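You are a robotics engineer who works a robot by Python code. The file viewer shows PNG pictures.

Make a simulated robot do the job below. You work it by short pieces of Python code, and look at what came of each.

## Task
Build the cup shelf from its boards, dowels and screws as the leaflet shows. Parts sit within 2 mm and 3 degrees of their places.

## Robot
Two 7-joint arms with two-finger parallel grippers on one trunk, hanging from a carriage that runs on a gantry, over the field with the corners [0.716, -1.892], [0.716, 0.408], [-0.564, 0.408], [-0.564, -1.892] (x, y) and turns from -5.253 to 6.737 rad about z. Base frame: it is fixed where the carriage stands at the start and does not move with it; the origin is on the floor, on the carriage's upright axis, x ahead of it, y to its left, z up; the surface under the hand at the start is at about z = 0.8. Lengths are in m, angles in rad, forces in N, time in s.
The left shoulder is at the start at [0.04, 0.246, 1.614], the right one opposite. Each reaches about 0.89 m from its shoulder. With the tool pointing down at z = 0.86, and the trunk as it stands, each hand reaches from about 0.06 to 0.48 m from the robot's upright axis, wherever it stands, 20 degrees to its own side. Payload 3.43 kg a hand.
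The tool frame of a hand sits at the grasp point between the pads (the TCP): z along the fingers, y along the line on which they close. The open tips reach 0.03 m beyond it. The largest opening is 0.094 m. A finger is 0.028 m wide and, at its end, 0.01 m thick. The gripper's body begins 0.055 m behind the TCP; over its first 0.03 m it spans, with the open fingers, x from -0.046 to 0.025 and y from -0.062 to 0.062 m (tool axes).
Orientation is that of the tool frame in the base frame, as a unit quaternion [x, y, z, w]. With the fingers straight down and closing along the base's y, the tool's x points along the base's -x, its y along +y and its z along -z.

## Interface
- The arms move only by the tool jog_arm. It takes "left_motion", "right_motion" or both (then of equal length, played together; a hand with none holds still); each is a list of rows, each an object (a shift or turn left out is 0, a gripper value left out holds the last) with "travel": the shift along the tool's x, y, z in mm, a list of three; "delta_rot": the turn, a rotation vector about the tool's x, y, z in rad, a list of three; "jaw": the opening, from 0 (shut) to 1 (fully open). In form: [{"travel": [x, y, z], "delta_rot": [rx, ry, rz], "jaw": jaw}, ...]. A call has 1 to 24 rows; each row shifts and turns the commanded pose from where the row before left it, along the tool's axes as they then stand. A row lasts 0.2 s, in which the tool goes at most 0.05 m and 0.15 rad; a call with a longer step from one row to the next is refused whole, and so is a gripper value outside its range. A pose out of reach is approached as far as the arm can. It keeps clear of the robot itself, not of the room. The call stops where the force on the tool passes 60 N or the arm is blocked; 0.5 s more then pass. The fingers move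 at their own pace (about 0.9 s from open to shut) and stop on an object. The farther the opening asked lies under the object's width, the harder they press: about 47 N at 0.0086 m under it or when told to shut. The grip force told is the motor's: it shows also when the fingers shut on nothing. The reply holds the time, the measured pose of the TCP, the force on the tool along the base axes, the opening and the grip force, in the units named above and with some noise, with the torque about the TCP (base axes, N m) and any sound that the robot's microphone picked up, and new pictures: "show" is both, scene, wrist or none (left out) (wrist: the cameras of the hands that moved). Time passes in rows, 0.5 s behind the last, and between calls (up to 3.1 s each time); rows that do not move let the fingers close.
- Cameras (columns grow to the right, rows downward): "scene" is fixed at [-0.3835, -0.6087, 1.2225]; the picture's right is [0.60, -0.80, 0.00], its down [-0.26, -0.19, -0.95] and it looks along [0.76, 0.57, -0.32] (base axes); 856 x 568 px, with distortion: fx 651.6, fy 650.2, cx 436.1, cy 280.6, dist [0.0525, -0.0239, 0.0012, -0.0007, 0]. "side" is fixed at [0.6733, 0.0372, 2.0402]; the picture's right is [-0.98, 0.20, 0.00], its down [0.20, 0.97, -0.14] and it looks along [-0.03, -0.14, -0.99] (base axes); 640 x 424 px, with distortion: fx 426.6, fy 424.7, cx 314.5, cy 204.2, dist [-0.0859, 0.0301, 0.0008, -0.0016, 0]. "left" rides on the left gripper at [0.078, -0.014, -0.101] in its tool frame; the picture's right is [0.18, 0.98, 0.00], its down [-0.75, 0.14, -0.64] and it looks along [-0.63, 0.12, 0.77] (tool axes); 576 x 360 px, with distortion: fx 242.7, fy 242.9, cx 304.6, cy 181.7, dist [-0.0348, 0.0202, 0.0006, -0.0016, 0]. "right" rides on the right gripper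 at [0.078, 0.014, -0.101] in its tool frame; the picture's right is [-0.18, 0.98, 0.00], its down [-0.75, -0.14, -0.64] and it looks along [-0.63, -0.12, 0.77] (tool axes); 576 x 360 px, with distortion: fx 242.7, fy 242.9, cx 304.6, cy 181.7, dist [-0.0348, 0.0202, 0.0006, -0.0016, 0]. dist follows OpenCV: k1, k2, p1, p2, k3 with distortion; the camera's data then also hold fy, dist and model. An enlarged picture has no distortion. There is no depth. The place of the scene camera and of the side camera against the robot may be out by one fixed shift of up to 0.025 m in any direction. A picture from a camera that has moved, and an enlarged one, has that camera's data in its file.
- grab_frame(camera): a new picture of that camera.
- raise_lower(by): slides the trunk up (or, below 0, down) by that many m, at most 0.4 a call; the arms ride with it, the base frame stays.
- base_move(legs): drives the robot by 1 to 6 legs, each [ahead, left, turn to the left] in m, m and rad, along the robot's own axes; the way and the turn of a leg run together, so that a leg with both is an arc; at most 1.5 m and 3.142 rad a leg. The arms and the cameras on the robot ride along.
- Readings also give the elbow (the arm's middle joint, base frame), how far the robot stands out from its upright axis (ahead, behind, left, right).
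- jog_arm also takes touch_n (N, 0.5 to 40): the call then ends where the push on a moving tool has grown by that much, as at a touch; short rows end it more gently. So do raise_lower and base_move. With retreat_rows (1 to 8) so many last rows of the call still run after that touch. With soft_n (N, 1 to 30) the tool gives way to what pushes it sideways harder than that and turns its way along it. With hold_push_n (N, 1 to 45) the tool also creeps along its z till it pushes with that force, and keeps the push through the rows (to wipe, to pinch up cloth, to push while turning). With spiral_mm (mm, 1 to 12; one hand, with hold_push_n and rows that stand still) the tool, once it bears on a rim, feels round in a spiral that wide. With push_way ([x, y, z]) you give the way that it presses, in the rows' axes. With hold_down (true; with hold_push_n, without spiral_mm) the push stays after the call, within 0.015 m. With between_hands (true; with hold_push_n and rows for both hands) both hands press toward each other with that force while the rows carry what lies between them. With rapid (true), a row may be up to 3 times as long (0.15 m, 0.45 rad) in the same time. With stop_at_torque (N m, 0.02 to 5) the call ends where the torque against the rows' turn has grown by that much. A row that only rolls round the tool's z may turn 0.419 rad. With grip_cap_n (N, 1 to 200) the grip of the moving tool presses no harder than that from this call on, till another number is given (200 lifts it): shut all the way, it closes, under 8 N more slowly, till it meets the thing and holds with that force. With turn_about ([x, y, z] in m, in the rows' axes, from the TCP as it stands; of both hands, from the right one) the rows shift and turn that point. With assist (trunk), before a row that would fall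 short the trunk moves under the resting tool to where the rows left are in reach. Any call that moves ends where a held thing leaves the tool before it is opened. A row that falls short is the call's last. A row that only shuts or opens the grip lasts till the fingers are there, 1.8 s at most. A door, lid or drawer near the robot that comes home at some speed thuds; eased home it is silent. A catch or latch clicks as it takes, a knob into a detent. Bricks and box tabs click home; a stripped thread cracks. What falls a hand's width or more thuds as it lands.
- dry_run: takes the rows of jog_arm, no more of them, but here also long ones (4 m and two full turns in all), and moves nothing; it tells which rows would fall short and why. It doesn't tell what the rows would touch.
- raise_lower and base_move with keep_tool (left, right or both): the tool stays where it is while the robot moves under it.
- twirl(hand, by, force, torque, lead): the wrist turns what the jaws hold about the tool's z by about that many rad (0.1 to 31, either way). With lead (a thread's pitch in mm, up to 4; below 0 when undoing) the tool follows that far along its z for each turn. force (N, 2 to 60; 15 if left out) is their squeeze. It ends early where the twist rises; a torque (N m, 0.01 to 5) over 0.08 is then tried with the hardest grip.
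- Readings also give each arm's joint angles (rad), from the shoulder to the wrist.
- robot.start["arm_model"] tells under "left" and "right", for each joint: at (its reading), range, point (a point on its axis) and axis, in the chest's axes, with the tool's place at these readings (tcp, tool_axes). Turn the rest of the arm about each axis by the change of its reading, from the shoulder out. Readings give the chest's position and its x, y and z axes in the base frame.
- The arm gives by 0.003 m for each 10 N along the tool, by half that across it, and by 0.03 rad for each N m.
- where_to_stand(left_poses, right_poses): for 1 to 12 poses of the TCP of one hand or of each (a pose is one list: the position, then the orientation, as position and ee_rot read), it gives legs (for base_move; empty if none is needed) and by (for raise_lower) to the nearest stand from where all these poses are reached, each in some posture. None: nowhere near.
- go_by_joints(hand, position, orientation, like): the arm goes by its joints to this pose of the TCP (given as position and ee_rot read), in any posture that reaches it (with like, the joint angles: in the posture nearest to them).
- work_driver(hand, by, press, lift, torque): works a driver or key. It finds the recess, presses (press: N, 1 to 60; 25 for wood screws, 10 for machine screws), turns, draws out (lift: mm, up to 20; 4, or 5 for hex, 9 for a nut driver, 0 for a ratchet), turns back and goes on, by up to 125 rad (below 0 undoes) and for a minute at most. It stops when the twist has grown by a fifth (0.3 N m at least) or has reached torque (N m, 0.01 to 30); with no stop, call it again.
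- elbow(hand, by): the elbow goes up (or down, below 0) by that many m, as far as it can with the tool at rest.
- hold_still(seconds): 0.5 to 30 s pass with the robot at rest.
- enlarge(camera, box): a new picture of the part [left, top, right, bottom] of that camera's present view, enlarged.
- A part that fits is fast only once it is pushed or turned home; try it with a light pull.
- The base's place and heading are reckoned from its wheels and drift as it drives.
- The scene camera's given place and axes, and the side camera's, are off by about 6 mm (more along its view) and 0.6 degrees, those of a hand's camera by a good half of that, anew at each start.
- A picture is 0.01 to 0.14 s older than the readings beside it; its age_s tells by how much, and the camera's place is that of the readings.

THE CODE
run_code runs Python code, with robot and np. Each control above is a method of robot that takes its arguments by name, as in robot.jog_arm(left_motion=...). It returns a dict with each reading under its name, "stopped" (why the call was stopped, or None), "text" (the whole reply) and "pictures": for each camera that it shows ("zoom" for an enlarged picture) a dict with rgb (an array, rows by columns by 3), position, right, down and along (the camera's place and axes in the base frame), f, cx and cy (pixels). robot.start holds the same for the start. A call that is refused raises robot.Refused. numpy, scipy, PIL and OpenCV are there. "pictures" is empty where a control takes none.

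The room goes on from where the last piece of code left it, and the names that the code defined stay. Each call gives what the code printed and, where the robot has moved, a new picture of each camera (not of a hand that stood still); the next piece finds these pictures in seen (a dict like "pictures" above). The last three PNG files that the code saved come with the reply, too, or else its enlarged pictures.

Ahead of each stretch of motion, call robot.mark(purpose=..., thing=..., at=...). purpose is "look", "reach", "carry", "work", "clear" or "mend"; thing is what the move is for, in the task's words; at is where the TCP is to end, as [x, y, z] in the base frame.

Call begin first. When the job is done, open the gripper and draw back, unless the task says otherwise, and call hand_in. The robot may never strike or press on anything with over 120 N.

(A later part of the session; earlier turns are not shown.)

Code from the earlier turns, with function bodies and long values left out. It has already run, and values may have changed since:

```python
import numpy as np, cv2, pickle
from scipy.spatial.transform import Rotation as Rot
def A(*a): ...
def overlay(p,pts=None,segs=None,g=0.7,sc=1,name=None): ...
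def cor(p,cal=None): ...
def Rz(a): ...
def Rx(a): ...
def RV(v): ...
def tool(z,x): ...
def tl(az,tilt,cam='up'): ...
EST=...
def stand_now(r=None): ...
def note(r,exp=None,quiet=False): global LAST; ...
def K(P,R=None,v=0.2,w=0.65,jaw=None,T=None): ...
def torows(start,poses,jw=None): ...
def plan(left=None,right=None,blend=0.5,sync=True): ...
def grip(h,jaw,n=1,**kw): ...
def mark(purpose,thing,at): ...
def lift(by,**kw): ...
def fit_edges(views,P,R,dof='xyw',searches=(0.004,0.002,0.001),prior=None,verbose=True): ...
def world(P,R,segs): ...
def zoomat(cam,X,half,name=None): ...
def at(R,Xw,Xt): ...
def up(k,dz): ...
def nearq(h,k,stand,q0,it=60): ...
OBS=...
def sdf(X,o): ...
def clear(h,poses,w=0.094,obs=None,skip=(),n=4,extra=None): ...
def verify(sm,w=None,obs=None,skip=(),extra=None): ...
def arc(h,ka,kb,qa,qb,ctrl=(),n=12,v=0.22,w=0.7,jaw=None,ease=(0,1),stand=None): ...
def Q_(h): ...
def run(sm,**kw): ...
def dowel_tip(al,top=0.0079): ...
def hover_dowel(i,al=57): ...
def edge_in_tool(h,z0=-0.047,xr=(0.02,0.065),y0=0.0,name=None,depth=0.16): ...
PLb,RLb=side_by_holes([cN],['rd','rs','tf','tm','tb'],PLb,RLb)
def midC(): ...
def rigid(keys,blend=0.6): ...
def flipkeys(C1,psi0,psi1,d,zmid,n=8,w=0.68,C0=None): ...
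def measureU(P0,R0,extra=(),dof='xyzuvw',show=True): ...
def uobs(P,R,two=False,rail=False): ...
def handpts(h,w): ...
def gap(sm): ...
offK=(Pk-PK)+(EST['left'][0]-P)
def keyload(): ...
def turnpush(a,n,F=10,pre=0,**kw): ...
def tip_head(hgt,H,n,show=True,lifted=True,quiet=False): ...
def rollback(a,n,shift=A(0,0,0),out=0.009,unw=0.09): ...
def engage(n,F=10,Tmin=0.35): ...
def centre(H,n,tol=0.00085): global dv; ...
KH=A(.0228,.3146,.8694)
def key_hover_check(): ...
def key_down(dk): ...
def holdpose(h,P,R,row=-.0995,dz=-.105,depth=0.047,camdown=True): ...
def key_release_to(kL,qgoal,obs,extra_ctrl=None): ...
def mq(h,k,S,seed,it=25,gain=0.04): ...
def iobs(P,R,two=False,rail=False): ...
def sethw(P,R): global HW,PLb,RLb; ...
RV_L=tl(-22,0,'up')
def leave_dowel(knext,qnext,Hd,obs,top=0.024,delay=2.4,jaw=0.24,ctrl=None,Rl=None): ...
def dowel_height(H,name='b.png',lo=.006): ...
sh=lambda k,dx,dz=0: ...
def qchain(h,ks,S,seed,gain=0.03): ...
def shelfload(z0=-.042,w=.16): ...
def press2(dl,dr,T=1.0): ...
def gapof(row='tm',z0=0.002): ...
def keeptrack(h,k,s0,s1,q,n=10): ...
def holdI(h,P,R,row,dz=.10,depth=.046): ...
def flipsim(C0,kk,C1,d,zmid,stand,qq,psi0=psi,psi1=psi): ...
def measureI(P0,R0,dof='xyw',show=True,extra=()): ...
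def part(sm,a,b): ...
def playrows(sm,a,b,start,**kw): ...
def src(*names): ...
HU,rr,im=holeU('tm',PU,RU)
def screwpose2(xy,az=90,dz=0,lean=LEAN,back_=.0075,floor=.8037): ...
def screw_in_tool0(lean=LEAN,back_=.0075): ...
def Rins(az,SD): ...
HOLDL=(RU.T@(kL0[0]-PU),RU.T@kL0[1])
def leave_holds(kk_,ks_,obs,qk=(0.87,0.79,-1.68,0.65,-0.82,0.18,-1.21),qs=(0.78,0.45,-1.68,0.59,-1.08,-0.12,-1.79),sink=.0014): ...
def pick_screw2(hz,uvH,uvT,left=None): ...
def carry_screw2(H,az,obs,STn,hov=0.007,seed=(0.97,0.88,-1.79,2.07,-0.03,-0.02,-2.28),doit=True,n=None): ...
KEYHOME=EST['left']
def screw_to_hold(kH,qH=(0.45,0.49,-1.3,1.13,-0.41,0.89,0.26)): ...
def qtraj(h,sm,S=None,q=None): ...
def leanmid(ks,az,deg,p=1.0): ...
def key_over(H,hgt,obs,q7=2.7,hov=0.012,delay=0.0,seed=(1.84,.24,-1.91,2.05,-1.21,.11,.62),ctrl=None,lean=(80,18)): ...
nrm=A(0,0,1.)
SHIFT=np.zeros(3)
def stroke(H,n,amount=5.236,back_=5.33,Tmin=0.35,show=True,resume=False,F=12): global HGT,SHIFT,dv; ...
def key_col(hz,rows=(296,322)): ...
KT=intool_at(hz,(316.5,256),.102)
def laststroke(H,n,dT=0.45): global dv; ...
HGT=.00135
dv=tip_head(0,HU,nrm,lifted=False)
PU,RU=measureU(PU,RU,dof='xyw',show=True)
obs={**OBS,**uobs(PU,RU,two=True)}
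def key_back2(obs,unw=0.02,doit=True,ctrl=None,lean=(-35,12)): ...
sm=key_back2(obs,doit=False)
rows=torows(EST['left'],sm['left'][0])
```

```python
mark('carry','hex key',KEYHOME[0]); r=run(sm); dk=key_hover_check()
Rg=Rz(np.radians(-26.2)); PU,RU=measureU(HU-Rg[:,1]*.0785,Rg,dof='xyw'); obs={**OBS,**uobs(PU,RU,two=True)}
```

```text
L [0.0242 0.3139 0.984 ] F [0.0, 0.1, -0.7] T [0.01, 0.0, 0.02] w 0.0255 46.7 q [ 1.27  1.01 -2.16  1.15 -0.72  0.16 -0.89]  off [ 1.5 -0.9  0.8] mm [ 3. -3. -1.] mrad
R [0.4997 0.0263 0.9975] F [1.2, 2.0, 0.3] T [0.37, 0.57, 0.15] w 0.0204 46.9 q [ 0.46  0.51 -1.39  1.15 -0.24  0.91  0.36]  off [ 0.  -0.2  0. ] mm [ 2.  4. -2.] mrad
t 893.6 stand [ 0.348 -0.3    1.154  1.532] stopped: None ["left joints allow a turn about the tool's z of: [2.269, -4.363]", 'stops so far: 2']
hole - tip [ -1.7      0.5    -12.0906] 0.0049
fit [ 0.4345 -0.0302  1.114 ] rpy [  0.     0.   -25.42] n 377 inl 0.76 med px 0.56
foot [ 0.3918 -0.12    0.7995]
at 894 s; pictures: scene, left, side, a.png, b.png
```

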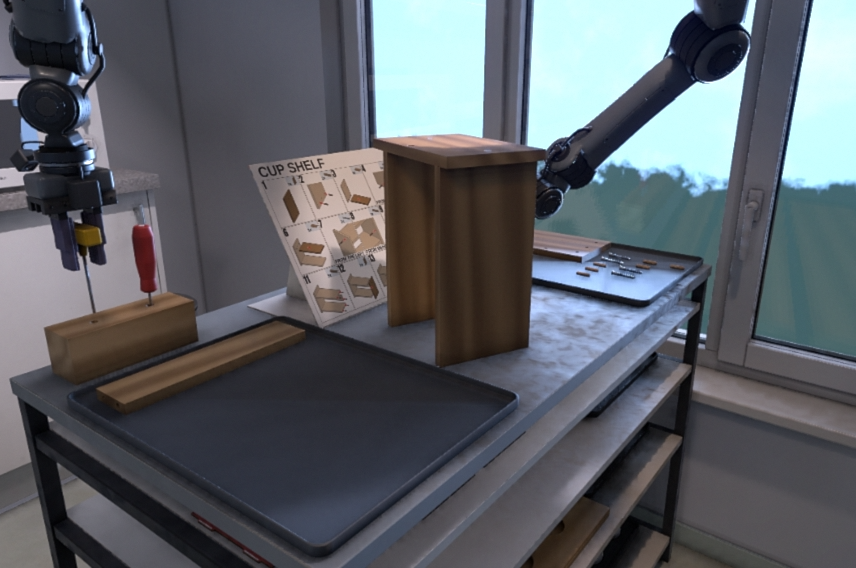

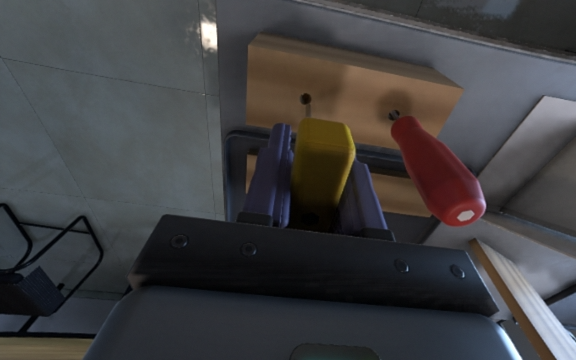

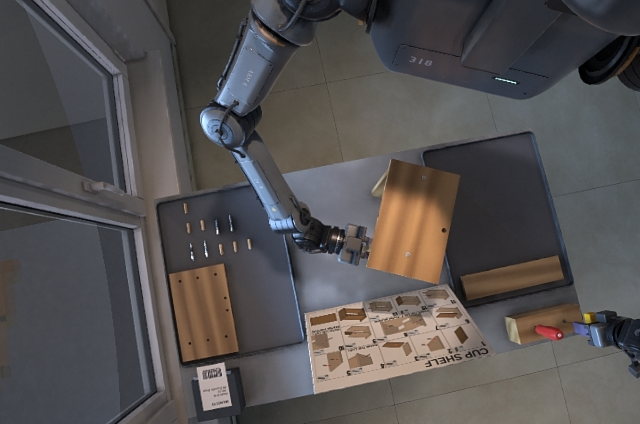

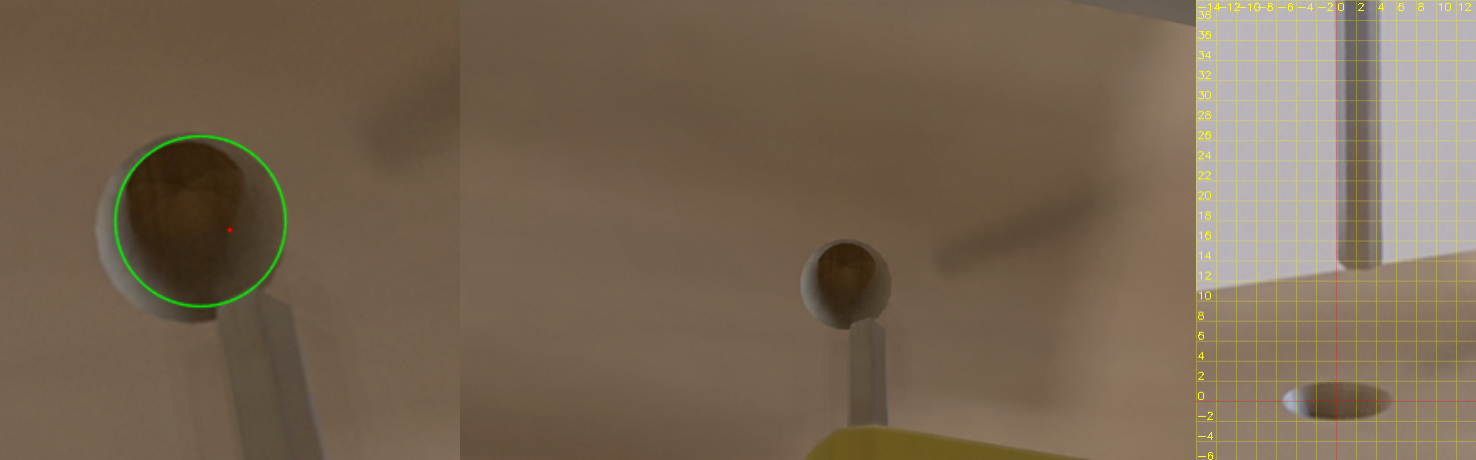

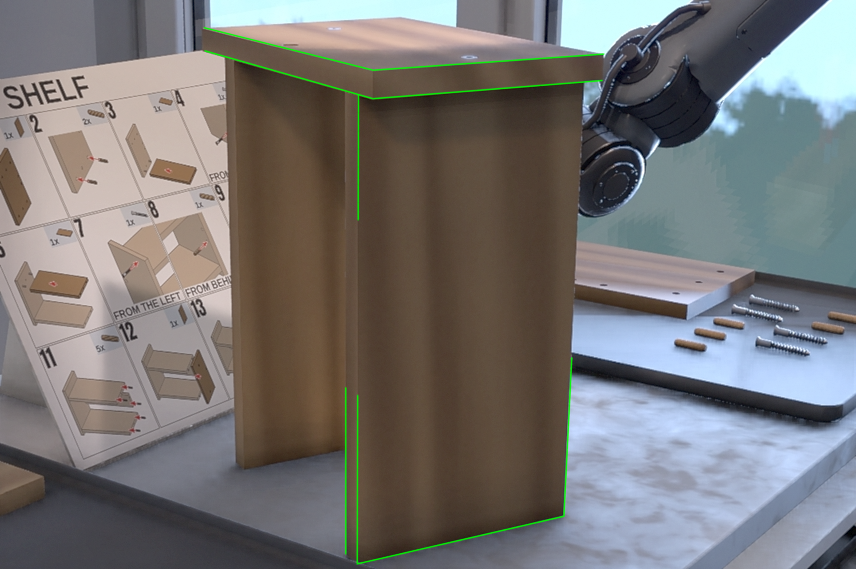

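```python
key_down(A(-.0028,.0002,0))
kL=(PU+RU@A(HOLDL[0][0],-.0998,-.1150),RU@holdpose('left',np.zeros(3),np.eye(3))[1])
sm=key_release_to(kL,A(0.04,0.75,-1.16,1.5,-0.43,0.82,0.),obs)
```

```text
L [0.0223 0.3141 0.9064] F [-0.4, 0.4, 0.9] T [0.02, 0.06, 0.01] w 0.0255 46.9 q [ 1.04  0.82 -2.14  0.82 -0.58  0.28 -0.88]  off [ 0.   0.  -0.1] mm [ 1. -1. -1.] mrad
R [0.4997 0.0262 0.9974] F [1.6, 0.0, 0.5] T [0.33, 0.57, -0.09] w 0.0204 46.9 q [ 0.46  0.51 -1.39  1.15 -0.24  0.91  0.36]  off [ 0.  -0.1 -0.3] mm [-1.  1.  1.] mrad
t 897.2 stand [ 0.347 -0.3    1.154  1.532] stopped: None ["left joints allow a turn about the tool's z of: [2.443, -6.283]", 'stops so far: 2']
left 27 rows; margin 0.42 at 1 q end [ 0.31  0.79 -1.63  1.51  0.02  0.87  0.28] elbow z min 1.28
     [(0.0064, 'tips', 'block', 0), (0.0068, 'body', 'shelfU', 26), (0.0117, 'fingers', 'shelfU', 26), (0.0117, 'tips', 'shelfU', 26)]
[(0.0117, 'tips', 'shelfU', 14), (0.016, 'fingers', 'shelfU', 14), (0.0338, 'fingers', 'red', 0), (0.0341, 'tips', 'red', 0)] (0.129, 26)
at 897 s; pictures: scene, right, left, side
```

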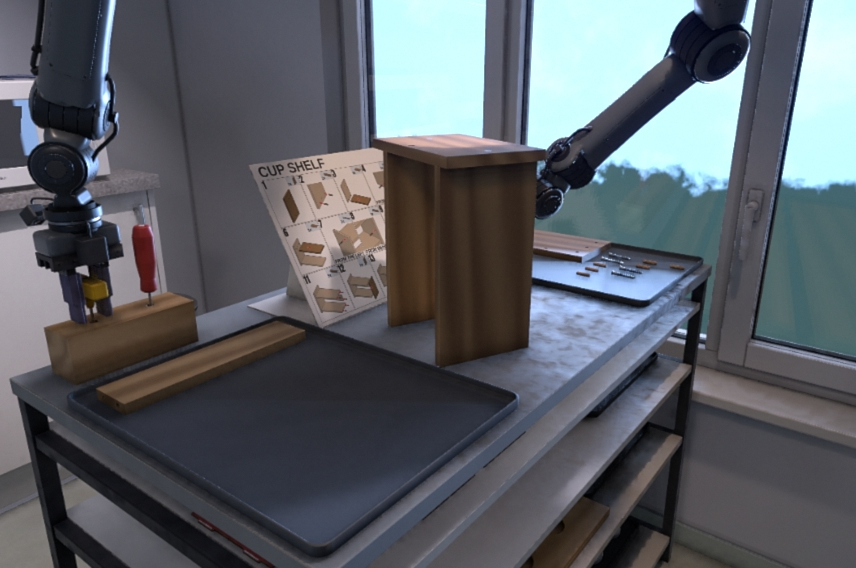

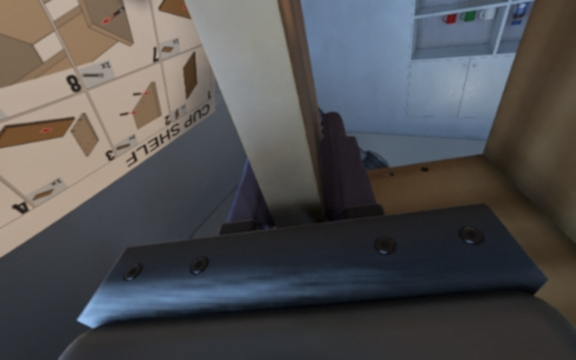

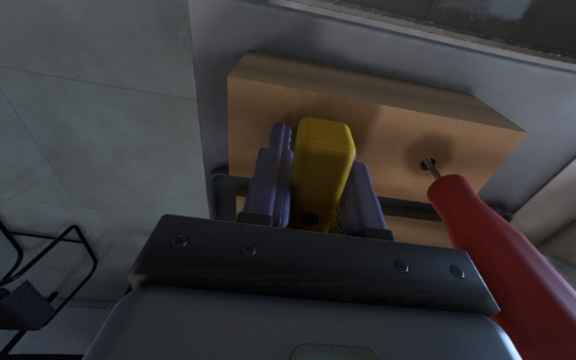

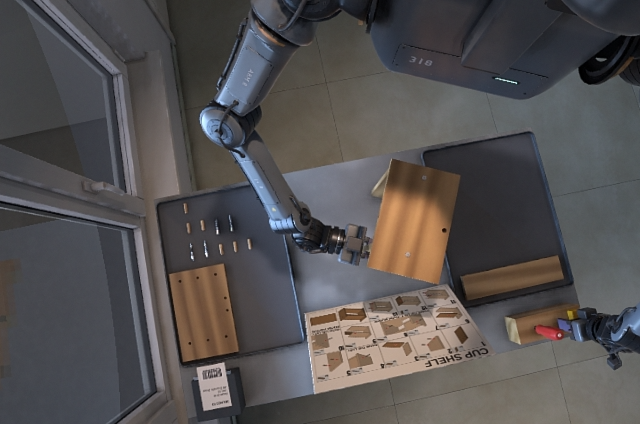

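```python
mark('reach','bottom shelf',kL[0]); r=run(sm)
print(edge_in_tool('left',name='a.png'))
print(edge_in_tool('right',name='b.png'))
```

```text
L [ 0.3634 -0.107   0.999 ] F [0.0, -0.8, 0.4] T [-0.01, 0.01, 0.01] w 0.0398 0.0 q [ 0.31  0.8  -1.63  1.51  0.02  0.86  0.29]  off [ 1.  -0.6 -0.1] mm [0. 1. 1.] mrad
R [0.4995 0.0266 0.9976] F [4.2, -0.2, 2.6] T [0.03, 0.1, 0.11] w 0.0204 47.4 q [ 0.46  0.51 -1.38  1.15 -0.24  0.91  0.36]  off [-0.4  0.8  0.6] mm [ 3.  3. -1.] mrad
t 904.1 stand [ 0.348 -0.301  1.154  1.531] stopped: None ["left joints allow a turn about the tool's z of: [3.84, -3.491]", 'stops so far: 2']
left edge in tool mm [  0.      -0.7539 -49.2026]
(array([ 0.    , -0.0008, -0.0492]), array([[[103, 107, 113],
        [105, 107, 113],
        [105, 107, 113],
        ...,
        [140, 161, 169],
        [130, 136, 137],
        [106,  96,  91]],

       [[104, 107, 113],
        [104, 105, 111],
        [105, 107, 112],
        ...,
        [125, 139, 143],
        [109, 107, 104],
        [105,  89,  79]],

       [[106, 108, 114],
        [105, 107, 113],
        [105, 106, 112],
        ...,
        [110, 112, 109],
        [104,  91,  81],
        [112,  91,  75]],

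       ...,

       [[102, 107, 112],
        [103, 107, 113],
        [103, 107, 112],
        ...,
        [126, 120, 116],
        [112, 113, 117],
        [108, 112, 121]],

       [[100, 104, 110],
        [101, 105, 110],
        [101, 105, 110],
        ...,
        [133, 123, 113],
        [118, 114, 114],
        [109, 112, 118]],

       [[101, 105, 112],
        [101, 105, 110],
        [102, 106, 111],
        ...,
        [137, 124, 111],
        [127, 121, 116],
        [112, 111, 115]]], shape=(360, 576, 3), dtype=uint8))
right edge in tool mm [  0.      -0.2929 -44.0607]
(array([ 0.    , -0.0003, -0.0441]), array([[[171, 149, 125],
        [170, 148, 124],
        [171, 148, 124],
        ...,
        [ 86,  73,  60],
        [ 86,  73,  60],
        [ 86,  75,  63]],

       [[170, 149, 124],
        [171, 149, 124],
        [171, 149, 124],
        ...,
        [ 84,  73,  59],
        [ 86,  74,  62],
        [ 87,  75,  63]],

       [[170, 148, 123],
        [172, 149, 124],
        [171, 148, 123],
        ...,
        [ 84,  74,  60],
        [ 87,  75,  62],
        [ 86,  73,  60]],

       ...,

       [[ 69,  73,  79],
        [ 70,  74,  80],
        [ 69,  73,  79],
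        ...,
        [ 73,  72,  72],
        [ 73,  72,  73],
        [ 73,  72,  73]],

       [[ 72,  75,  81],
        [ 69,  74,  79],
        [ 72,  75,  81],
        ...,
        [ 74,  72,  73],
        [ 73,  72,  73],
        [ 73,  72,  72]],

       [[ 72,  75,  81],
        [ 72,  74,  80],
        [ 70,  73,  79],
        ...,
        [ 75,  74,  74],
        [ 73,  73,  73],
        [ 73,  72,  72]]], shape=(360, 576, 3), dtype=uint8))
at 905 s; pictures: scene, right, left, side, a.png, b.png
```

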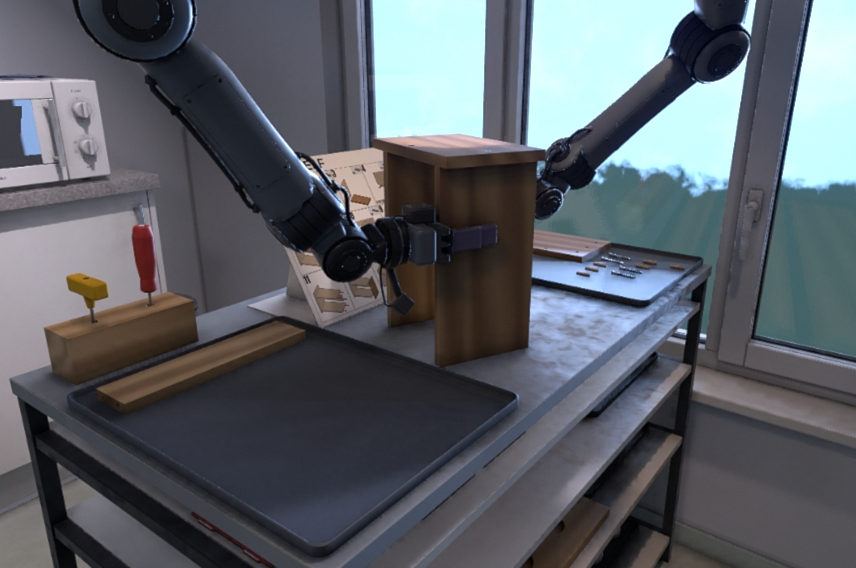

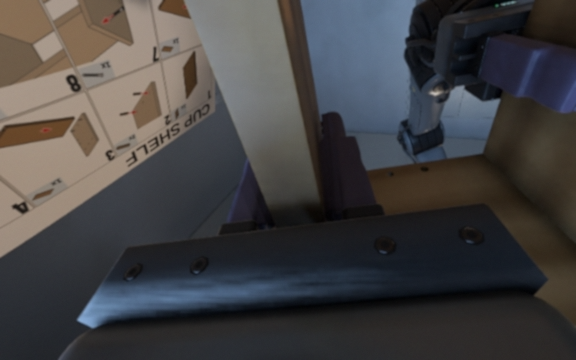

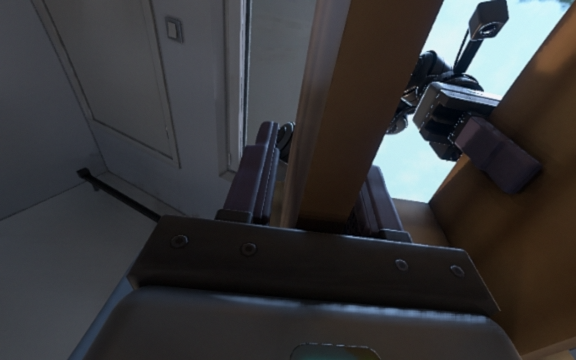

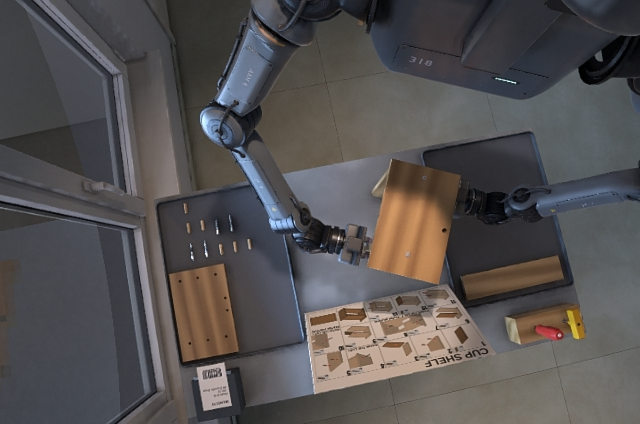

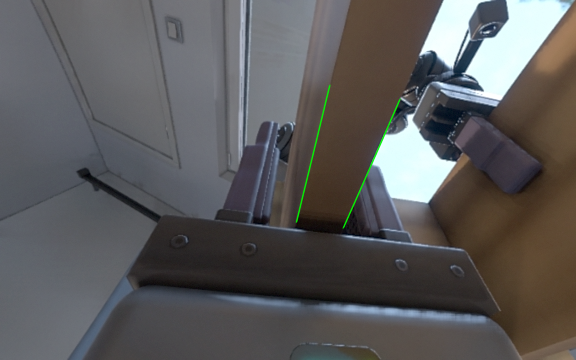

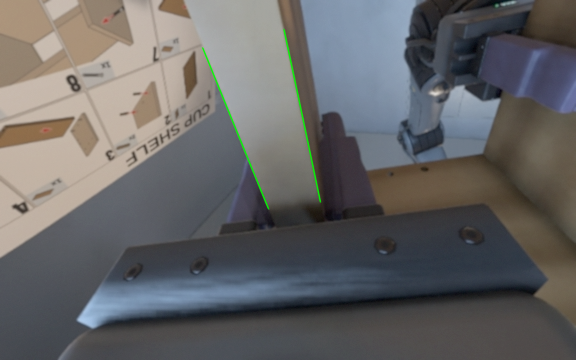

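```python
print(PLb,Rot.from_matrix(RLb).as_euler('xyz',degrees=True),RV_L)
for k,v in handpts('right',.024).items(): print(k,len(v),v.min(0).round(3),v.max(0).round(3))
vs=cor(zoomat('side',A(.114,.19,.81),0.19)); 
railtop=[(A(-.1493,y,0),A(.1493,y,0)) for y in (-.035,.035)]+[(A(x,-.035,0),A(x,.035,0)) for x in (-.1493,.1493)]
cs=cor(zoomat('scene',A(.114,.174,.81),0.17))
PRl,RRl=fit_edges([(vs,railtop),(cs,railtop)],A(.114,.1745,.8197),np.eye(3),dof='xyzw')
overlay(vs,segs=world(PRl,RRl,railtop)+[(A(-.03,y,.8145),A(.26,y,.8145)) for y in (.225,.23)],name='a.png'); overlay(cs,segs=world(PRl,RRl,railtop)+[(A(-.03,y,.8145),A(.26,y,.8145)) for y in (.225,.23)],name='b.png')
```

```text
[ 0.4489 -0.0913  0.815 ] [  0.       0.     -23.3841] [[ 0.9272 -0.3746  0.    ]
 [-0.3746 -0.9272  0.    ]
 [ 0.     -0.     -1.    ]]
tips 156 [-0.014 -0.022  0.   ] [0.014 0.022 0.03 ]
fingers 204 [-0.014 -0.027 -0.055] [0.014 0.027 0.   ]
body 422 [-0.047 -0.056 -0.11 ] [ 0.025  0.056 -0.055]
wrist 112 [-0.062 -0.062 -0.23 ] [ 0.062  0.062 -0.12 ]
cam 30 [ 0.04  -0.01  -0.135] [ 0.111  0.038 -0.087]
fit [0.1138 0.1741 0.8191] rpy [ 0.   0.  -0.1] n 228 inl 1.0 med px 0.33
at 905 s; pictures: a.png, b.png
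```

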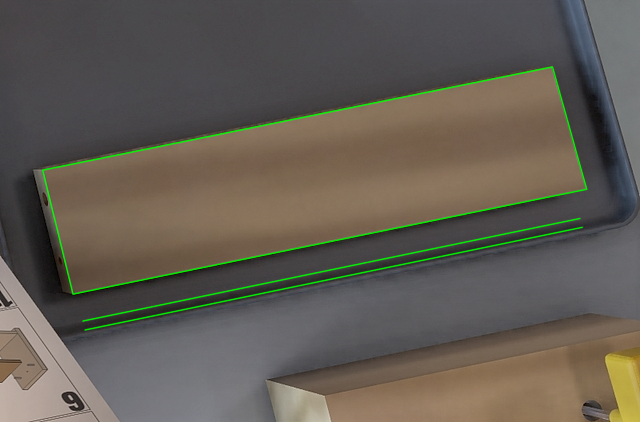

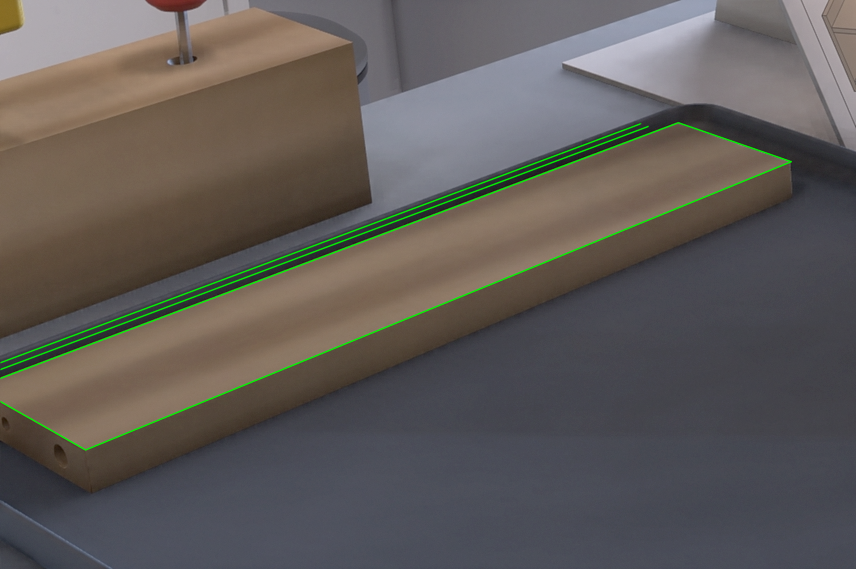

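```python
def railpick(off=0.0,dz=0.0): return (PRl+RRl@A(off,0,-.0145+.03+dz),tool(A(0,0,-1.),-RRl[:,0]))
def railplace(P,R,dz=0.0,off=0.0): return (P+R@A(-.076+.0145-.03,.0105,.14925-off+dz),tool(R[:,0],R[:,2]))
def evalplace(P,R,S):
    Hd=P+R@A(-.068,.028,0); yaw=np.degrees(np.arctan2(R[1,0],R[0,0])); ob={**OBS,**iobs(P,R,two=True)}
    TIP_,DD_=dowel_tip(57,.0075); out={}
    for da in (-4,-8,-12):
        k=at(tl(yaw+180+da,33,'under'),Hd+A(0,0,-.006),TIP_); m,Q=mq('right',k,S,(0.5,0.5,-1.2,1.3,-0.4,0.2,1.0)); c=clear('right',[k,k],.024,{n_:ob[n_] for n_ in ('shelfB','shelfT')})
        print(' dowel in',da,np.round(m,2),np.round(Q[0],2),c[:2])
    for ln,cam in ((0,-90),(0,180),(10,180),(15,180),(15,0)):
        Rl=RV(R[:,1]*np.radians(-ln))@tool(A(0,0,-1.),Rz(np.radians(cam))@R[:,0]); k=at(Rl,Hd+A(0,0,.019),A(0,0,.03))
        for sd in (-2,0,2):
            m,Q=mq('left',k,S,(0.8,0.7,-1.6,1.3,-0.6,0.2,sd))
            if m[0]>0: break
        c=clear('left',[k,k],.004,{n_:ob[n_] for n_ in ('shelfB','shelfT')}); print(' press',ln,cam,np.round(m,2),np.round(Q[0],2),c[:2])
    m,Q=mq('left',railplace(P,R),S,(0.3,0.6,-1.6,1.3,0,0.9,-2.6)); print(' rail place',np.round(m,2),np.round(Q[0],2))
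    for az,ti in ((120,0),(130,20),(150,20)):
        k=at(tl(az,ti,'up'),Hd+A(0,0,.305),A(0,0,.03)); m,Q=mq('right',k,S,(1.4,.3,-1.9,2.0,1.0,0,-2)); print(' rail press',az,ti,np.round(m,2),np.round(Q[0],2))
S=np.array([stand_now()]*3); S[:,3]=(1.53,1.49,1.45)
print('rail pick',*[np.round(x,2) for x in mq('left',railpick(),S,(1.0,.7,-1.8,.9,-.8,.2,.2))])
print('dowel pick',*[np.round(x,2) for x in mq('right',up(hover_dowel(7),-.022),S,(.44,1.08,-1.69,1.24,.59,.2,-1.86))])
evalplace(PLb,RLb,S)
```

```text
rail pick [0.75 0.74 0.67] [[ 0.57  0.85 -1.48  1.15 -0.66 -0.27  0.55]
 [ 0.61  0.95 -1.48  1.33 -0.72 -0.32  0.62]
 [ 0.66  1.04 -1.49  1.48 -0.79 -0.35  0.69]]
dowel pick [0.42 0.7  0.89] [[ 0.2   0.7  -1.44  0.82  0.62  0.32 -1.96]
 [ 0.21  0.87 -1.46  1.1   0.6   0.2  -2.01]
 [ 0.22  1.   -1.47  1.32  0.58  0.12 -2.04]]
 dowel in -4 [0.46 0.53 0.58] [ 0.37  0.36 -1.46  1.3  -0.39 -0.34  0.32] [(0.0099, 'body', 'shelfB', 0), (0.0105, 'wrist', 'shelfB', 0)]
 dowel in -8 [0.47 0.53 0.59] [ 0.33  0.37 -1.44  1.32 -0.34 -0.37  0.34] [(0.0126, 'body', 'shelfB', 0), (0.0168, 'tips', 'table', 0)]
 dowel in -12 [0.47 0.54 0.59] [ 0.3   0.37 -1.43  1.34 -0.28 -0.4   0.36] [(0.011, 'wrist', 'shelfT', 0), (0.0156, 'body', 'shelfB', 0)]
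 press 0 -90 [0.43 0.43 0.1 ] [ 0.14  0.33 -1.01  1.43 -0.73 -1.13  1.71] [(-0.0055, 'cam', 'shelfT', 0), (0.0015, 'wrist', 'shelfB', 0)]
 press 0 180 [0.39 0.39 0.31] [ 0.04  0.29 -0.89  1.45 -0.6  -1.19 -0.09] [(0.0015, 'wrist', 'shelfB', 0), (0.0075, 'body', 'shelfB', 0)]
 press 10 180 [0.5  0.54 0.38] [ 0.09  0.4  -0.95  1.48 -0.7  -0.92  0.06] [(0.0068, 'wrist', 'shelfB', 0), (0.0075, 'body', 'shelfB', 0)]
 press 15 180 [0.55 0.6  0.5 ] [ 0.11  0.45 -0.98  1.49 -0.69 -0.79  0.08] [(0.0075, 'body', 'shelfB', 0), (0.0198, 'wrist', 'shelfB', 0)]
 press 15 0 [0.49 0.57 0.67] [ 0.62  0.51 -1.74  1.51 -0.55 -0.54 -2.51] [(0.0075, 'body', 'shelfB', 0), (0.0198, 'wrist', 'shelfB', 0)]
 rail place [0.3  0.27 0.26] [ 0.38  0.7  -1.66  1.27  0.14  1.   -2.7 ]
 rail press 120 0 [-0.03 -0.03 -0.03] [ 1.61 -0.13 -1.98  1.96 -1.17 -0.11 -0.46]
 rail press 130 20 [0.16 0.11 0.08] [ 1.57  0.06 -2.06  2.2  -0.93 -0.55 -0.7 ]
 rail press 150 20 [0.25 0.23 0.21] [ 1.58  0.15 -2.06  2.17 -0.82 -0.42 -1.18]
at 905 s; pictures: none, as the robot has not moved
```

```python
r=grip('left',0.0)
def boxpts(o,n=7):
    c,R,h=o; g=np.array([[a,b,c_] for a in np.linspace(-1,1,n) for b in np.linspace(-1,1,n) for c_ in np.linspace(-1,1,n) if max(abs(a),abs(b),abs(c_))>.99]); return c+(g*h)@R.T
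def flipplan(Pnow,Rnow,Pgoal,Rgoal,d,boxes,lift0,lift1,hov,zmid=1.073):
    """Pnow,Rnow and Pgoal,Rgoal: one frame fixed to the assembly, now and at the goal (z axis turned over)"""
    C=midC(); Rrel=Rgoal@Rnow.T; Cg=Pgoal+Rrel@(C-Pnow)
    psi0=np.arctan2(Rnow[1,0],Rnow[0,0]); psi1=np.arctan2(Rgoal[1,0],Rgoal[0,0])
    C0=C+A(0,0,lift0); ks=flipkeys(Cg+A(0,0,lift1),psi0,psi1,d,zmid,C0=C0)
    ks=[K(C0,np.eye(3),v=0.07)]+ks+[K(Cg+A(0,0,hov),ks[-1]['R'],v=0.08)]
    sm,ps=rigid(ks); ld=np.vstack([boxpts(o) for o in boxes.values()])-C
    verify(sm,w={'left':.02,'right':.02},obs=OBS)
    X=np.array([ld@R.T+P for P,R in ps]); print(len(ps),'rows; lowest',np.round(X[:,:,2].min(1)-.7995,3)); print({k:round(float(sdf(X[3:].reshape(-1,3),o).min()),3) for k,o in OBS.items() if sdf(X[3:].reshape(-1,3),o).min()<0.12},'top',X[:,:,2].max())
    return sm
PI=PU+RU@A(0,0,-.016); RI=RU@Rx(np.pi)
sm=flipplan(PI,RI,A(.449,-.091,.8155),Rz(np.radians(-23.4)),+1,uobs(PU,RU,two=True),.03,.06,.018)
```

```text
L [ 0.3637 -0.1074  0.9989] F [-0.8, -1.5, 0.4] T [0.05, -0.04, 0.03] w 0.0205 47.1 q [ 0.31  0.8  -1.63  1.52  0.02  0.86  0.29]  off [ 0.5 -0.8 -0.2] mm [-1.  2.  2.] mrad
R [0.4994 0.0268 0.9977] F [1.4, 2.1, 0.2] T [0.34, 0.59, -0.14] w 0.0204 46.8 q [ 0.46  0.51 -1.38  1.15 -0.24  0.91  0.36]  off [-0.1  0.5  0.3] mm [ 1.  2. -0.] mrad
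t 905.5 stand [ 0.348 -0.301  1.154  1.531] stopped: None ["left joints allow a turn about the tool's z of: [3.84, -3.491]", 'stops so far: 2']
left 31 rows; margin 0.17 at 30 q end [ 0.46  0.25 -1.9   0.57  0.85  1.12 -1.97] elbow z min 1.23
     [(0.0513, 'wrist', 'tray1', 30), (0.0583, 'wrist', 'leaflet', 30), (0.0631, 'wrist', 'rail', 30), (0.0708, 'wrist', 'table', 30)]
right 31 rows; margin 0.38 at 27 q end [ 0.32  0.57 -1.91  1.19  0.48  0.93 -2.61] elbow z min 1.24
     [(0.0721, 'wrist', 'table', 30), (0.0872, 'body', 'table', 30), (0.0903, 'cam', 'table', 0), (0.1027, 'wrist', 'rimS', 30)]
31 rows; lowest [0.003 0.01  0.017 0.022 0.022 0.021 0.023 0.029 0.038 0.05  0.066 0.084 0.104 0.127 0.144 0.128 0.112 0.098 0.086 0.076 0.068 0.062 0.058 0.056 0.056 0.055
 0.05  0.041 0.029 0.021 0.018]
{'table': 0.018, 'tray1': 0.028, 'leaflet': 0.057} top 1.2395400876605096
at 906 s; pictures: scene, right, left, side
```

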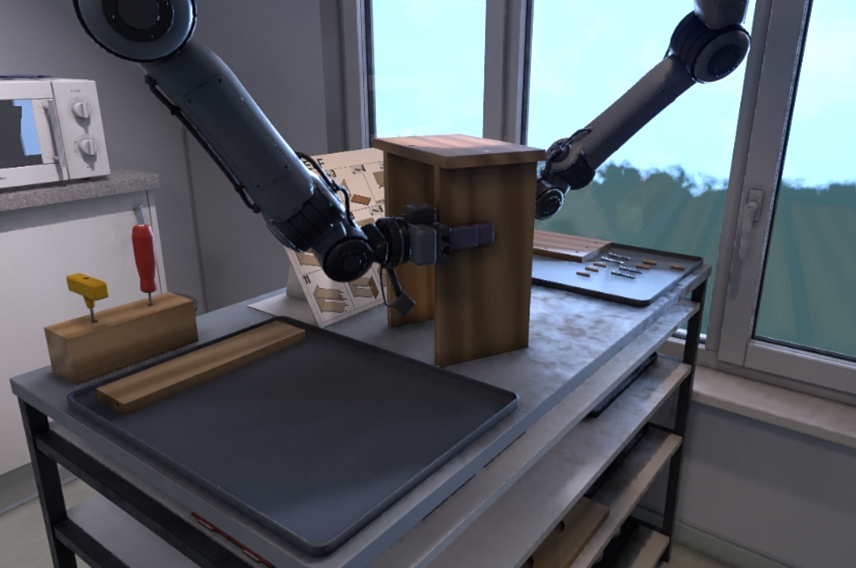

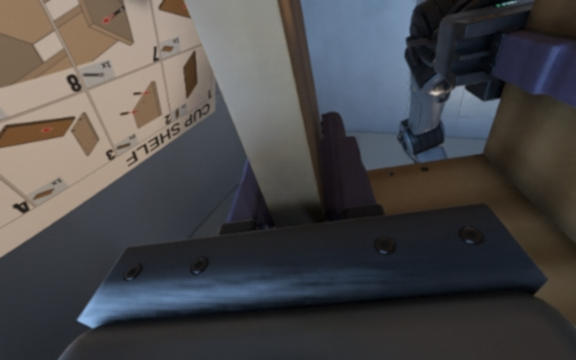

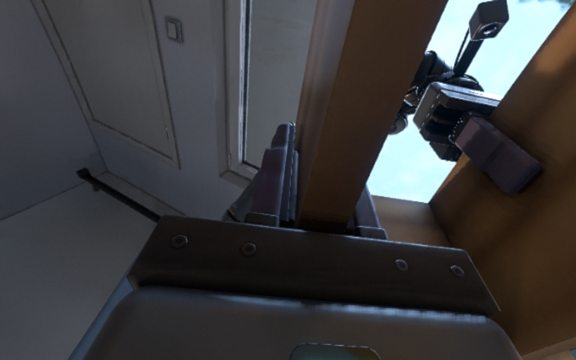

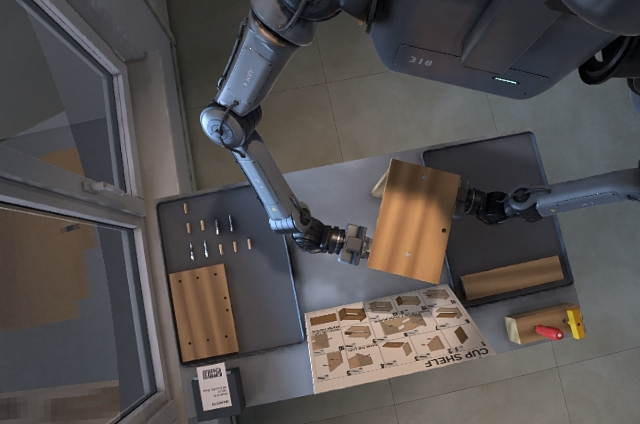

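```python
sm=flipplan(PI,RI,A(.449,-.091,.8155),Rz(np.radians(-23.4)),+1,uobs(PU,RU,two=True),.03,.06,.0599)
mark('carry','cup shelf (side L with both shelves)',sm['left'][0][-1][0]-A(0,0,.06)); r=run(sm)
PI,RI=measureI(A(.449,-.091,.8755),Rz(np.radians(-23.4)),dof='xyzuvw')
```

```text
left 29 rows; margin 0.42 at 28 q end [ 0.64  0.39 -2.15  0.93  0.91  0.87 -1.96] elbow z min 1.26
     [(0.072, 'cam', 'tray1', 0), (0.077, 'wrist', 'leaflet', 25), (0.0813, 'wrist', 'tray1', 17), (0.0862, 'body', 'tray1', 16)]
right 29 rows; margin 0.35 at 28 q end [ 0.41  0.68 -1.97  1.42  0.46  0.82 -2.65] elbow z min 1.26
     [(0.0903, 'cam', 'table', 0), (0.114, 'wrist', 'table', 28), (0.1291, 'body', 'table', 28), (0.1355, 'wrist', 'rimS', 28)]
29 rows; lowest [0.003 0.01  0.017 0.022 0.022 0.021 0.023 0.028 0.036 0.048 0.062 0.079 0.098 0.12  0.143 0.133 0.118 0.103 0.091 0.08  0.072 0.065 0.06  0.057 0.055 0.056
 0.057 0.059 0.06 ]
{'table': 0.021, 'tray1': 0.028, 'leaflet': 0.056} top 1.2397064775820468
L [0.4621 0.0108 0.9739] F [-0.8, -5.6, -3.5] T [-0.49, -0.2, 0.08] w 0.0205 47.4 q [ 0.62  0.38 -2.13  0.91  0.92  0.9  -1.94]  off [ 1.6 -2.4 -0.6] mm [-18.  -9.  -3.] mrad
R [ 0.4493 -0.1783  0.9791] F [1.1, 5.8, -12.0] T [-0.28, 0.22, -0.3] w 0.0204 47.1 q [ 0.4   0.7  -1.94  1.44  0.4   0.81 -2.67]  off [ 0.4 -0.9  3.4] mm [-15.  -5.   0.] mrad
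t 912.2 stand [ 0.348 -0.301  1.154  1.532] stopped: None ["left joints allow a turn about the tool's z of: [1.571, -6.283]", "right joints allow a turn about the tool's z of: [6.283, -0.698]", 'stops so far: 2']
fit [ 0.4495 -0.0942  0.8783] rpy [ -1.1   -1.13 -23.9 ] n 441 inl 0.91 med px 0.37
at 912 s; pictures: scene, right, left, side, b.png
```

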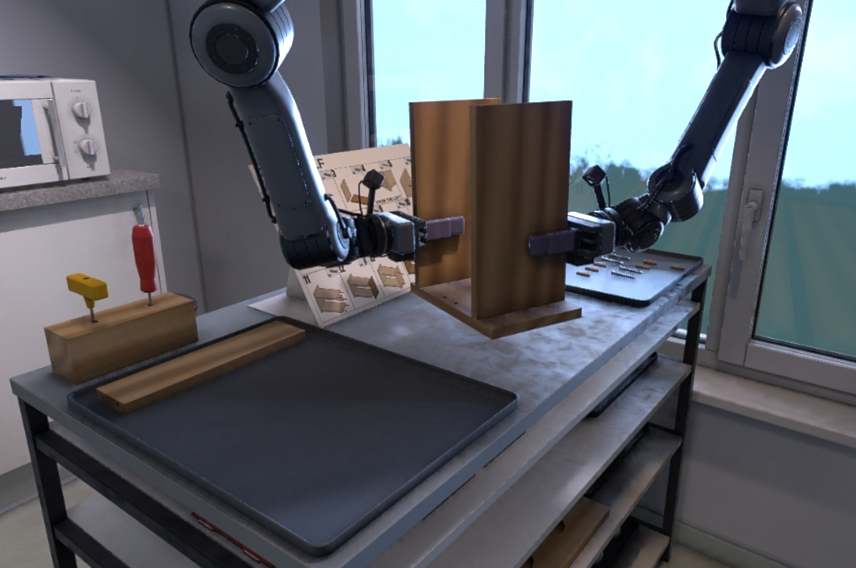

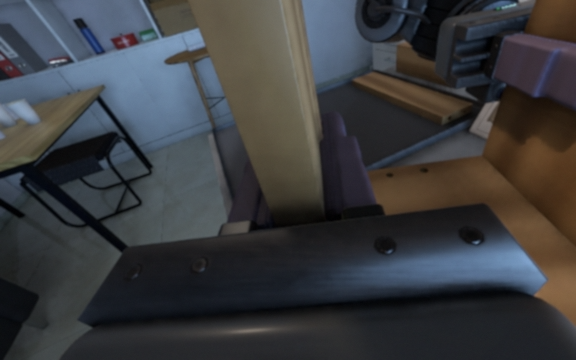

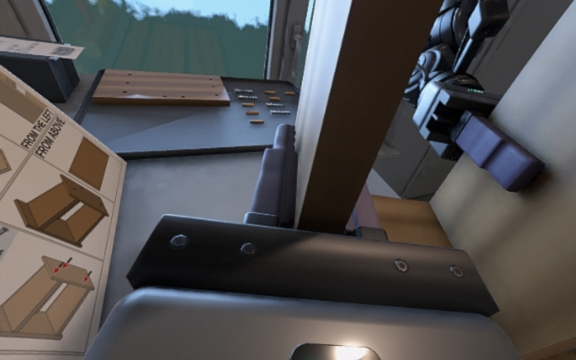

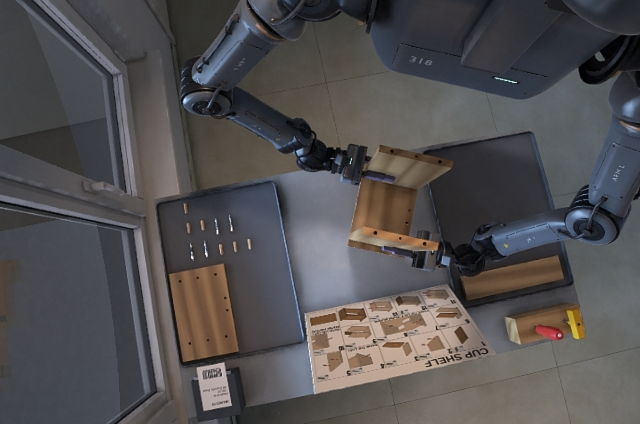

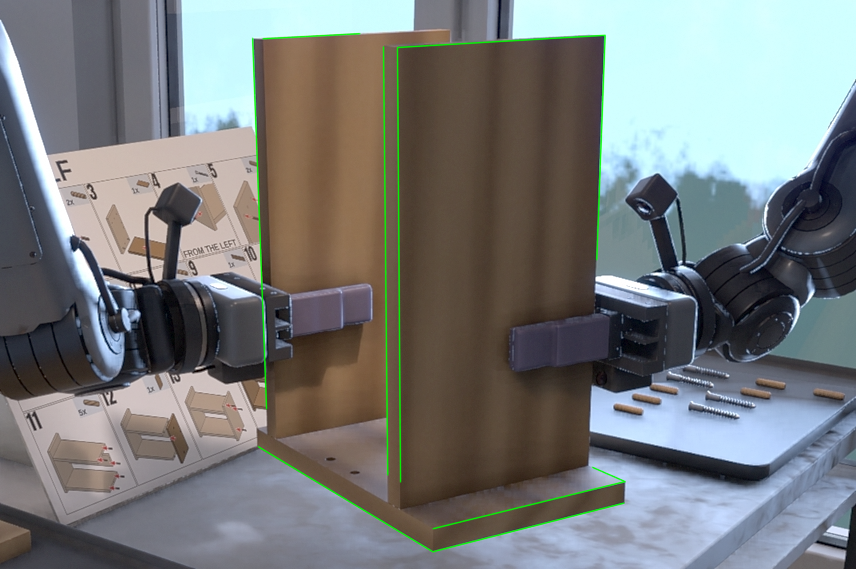

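```python
def setdown(P,R,zgoal,trunk=0.0,F=9):
    if trunk: lift(trunk); P=P+A(0,0,trunk)
    Rfix=RV(np.cross(R[:,2],[0,0,1])); C=midC(); Pn=C+Rfix@(P-C); dz=Pn[2]-zgoal
    sm,ps=rigid([K(C-A(0,0,dz-.006),Rfix,v=0.04,w=0.06),K(C-A(0,0,dz+.009),Rfix,v=0.008)],blend=0.2)
    r=run(sm,touch_n=F,check=False); print('went',(midC()-C)[2],'of',-dz); return A(Pn[0],Pn[1],zgoal),Rfix@R
PI,RI=setdown(PI,RI,.8155,trunk=-.045)
PI,RI=measureI(PI,RI,dof='xyzuvw')
```

```text
L [0.4613 0.0113 0.9288] F [-0.9, -5.0, -4.0] T [-0.46, -0.22, 0.12] w 0.0205 47.0 q [ 0.62  0.38 -2.13  0.91  0.93  0.89 -1.93]  off [-1.6  1.  -0.1] mm [0. 1. 3.] mrad
R [ 0.4488 -0.1777  0.934 ] F [1.1, 4.6, -12.2] T [-0.29, 0.21, -0.19] w 0.0204 46.6 q [ 0.41  0.7  -1.96  1.44  0.43  0.8  -2.66]  off [-1.   1.2 -0.2] mm [-0.  0.  3.] mrad
t 913.3 stand [ 0.348 -0.3    1.154  1.487] stopped: None ['stops so far: 2']
L [0.4598 0.0121 0.915 ] F [-0.1, -2.4, -3.6] T [-0.35, -0.09, 0.18] w 0.0205 47.3 q [ 0.59  0.35 -2.11  0.83  0.92  0.92 -1.95]  off [-1.5  0.8 10.4] mm [-1.  4. -3.] mrad
R [ 0.4487 -0.1775  0.915 ] F [0.7, 2.7, -11.0] T [-0.28, 0.05, -0.19] w 0.0204 46.8 q [ 0.37  0.64 -1.94  1.34  0.45  0.87 -2.65]  off [-0.1  0.2  9.9] mm [-5. -2. -3.] mrad
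t 915.8 stand [ 0.348 -0.3    1.154  1.486] stopped: stopped in row 10 (left hand): the force on the tool changed by as much as was asked; the commanded pose now lies on the row's line, as far along as the tool got ["left joints allow a turn about the tool's z of: [1.571, -6.283]", "right joints allow a turn about the tool's z of: [6.283, -0.698]", 'stops so far: 2', "stopped in row 10 (left hand): the force on the tool changed by as much as was asked; the commanded pose now lies on the row's line, as far along as the tool got"]
went -0.016424999999999912 of -0.017601091590310092
fit [ 0.4476 -0.0911  0.8153] rpy [  0.08  -0.24 -23.84] n 424 inl 0.95 med px 0.29
at 916 s; pictures: scene, right, left, side, b.png
```

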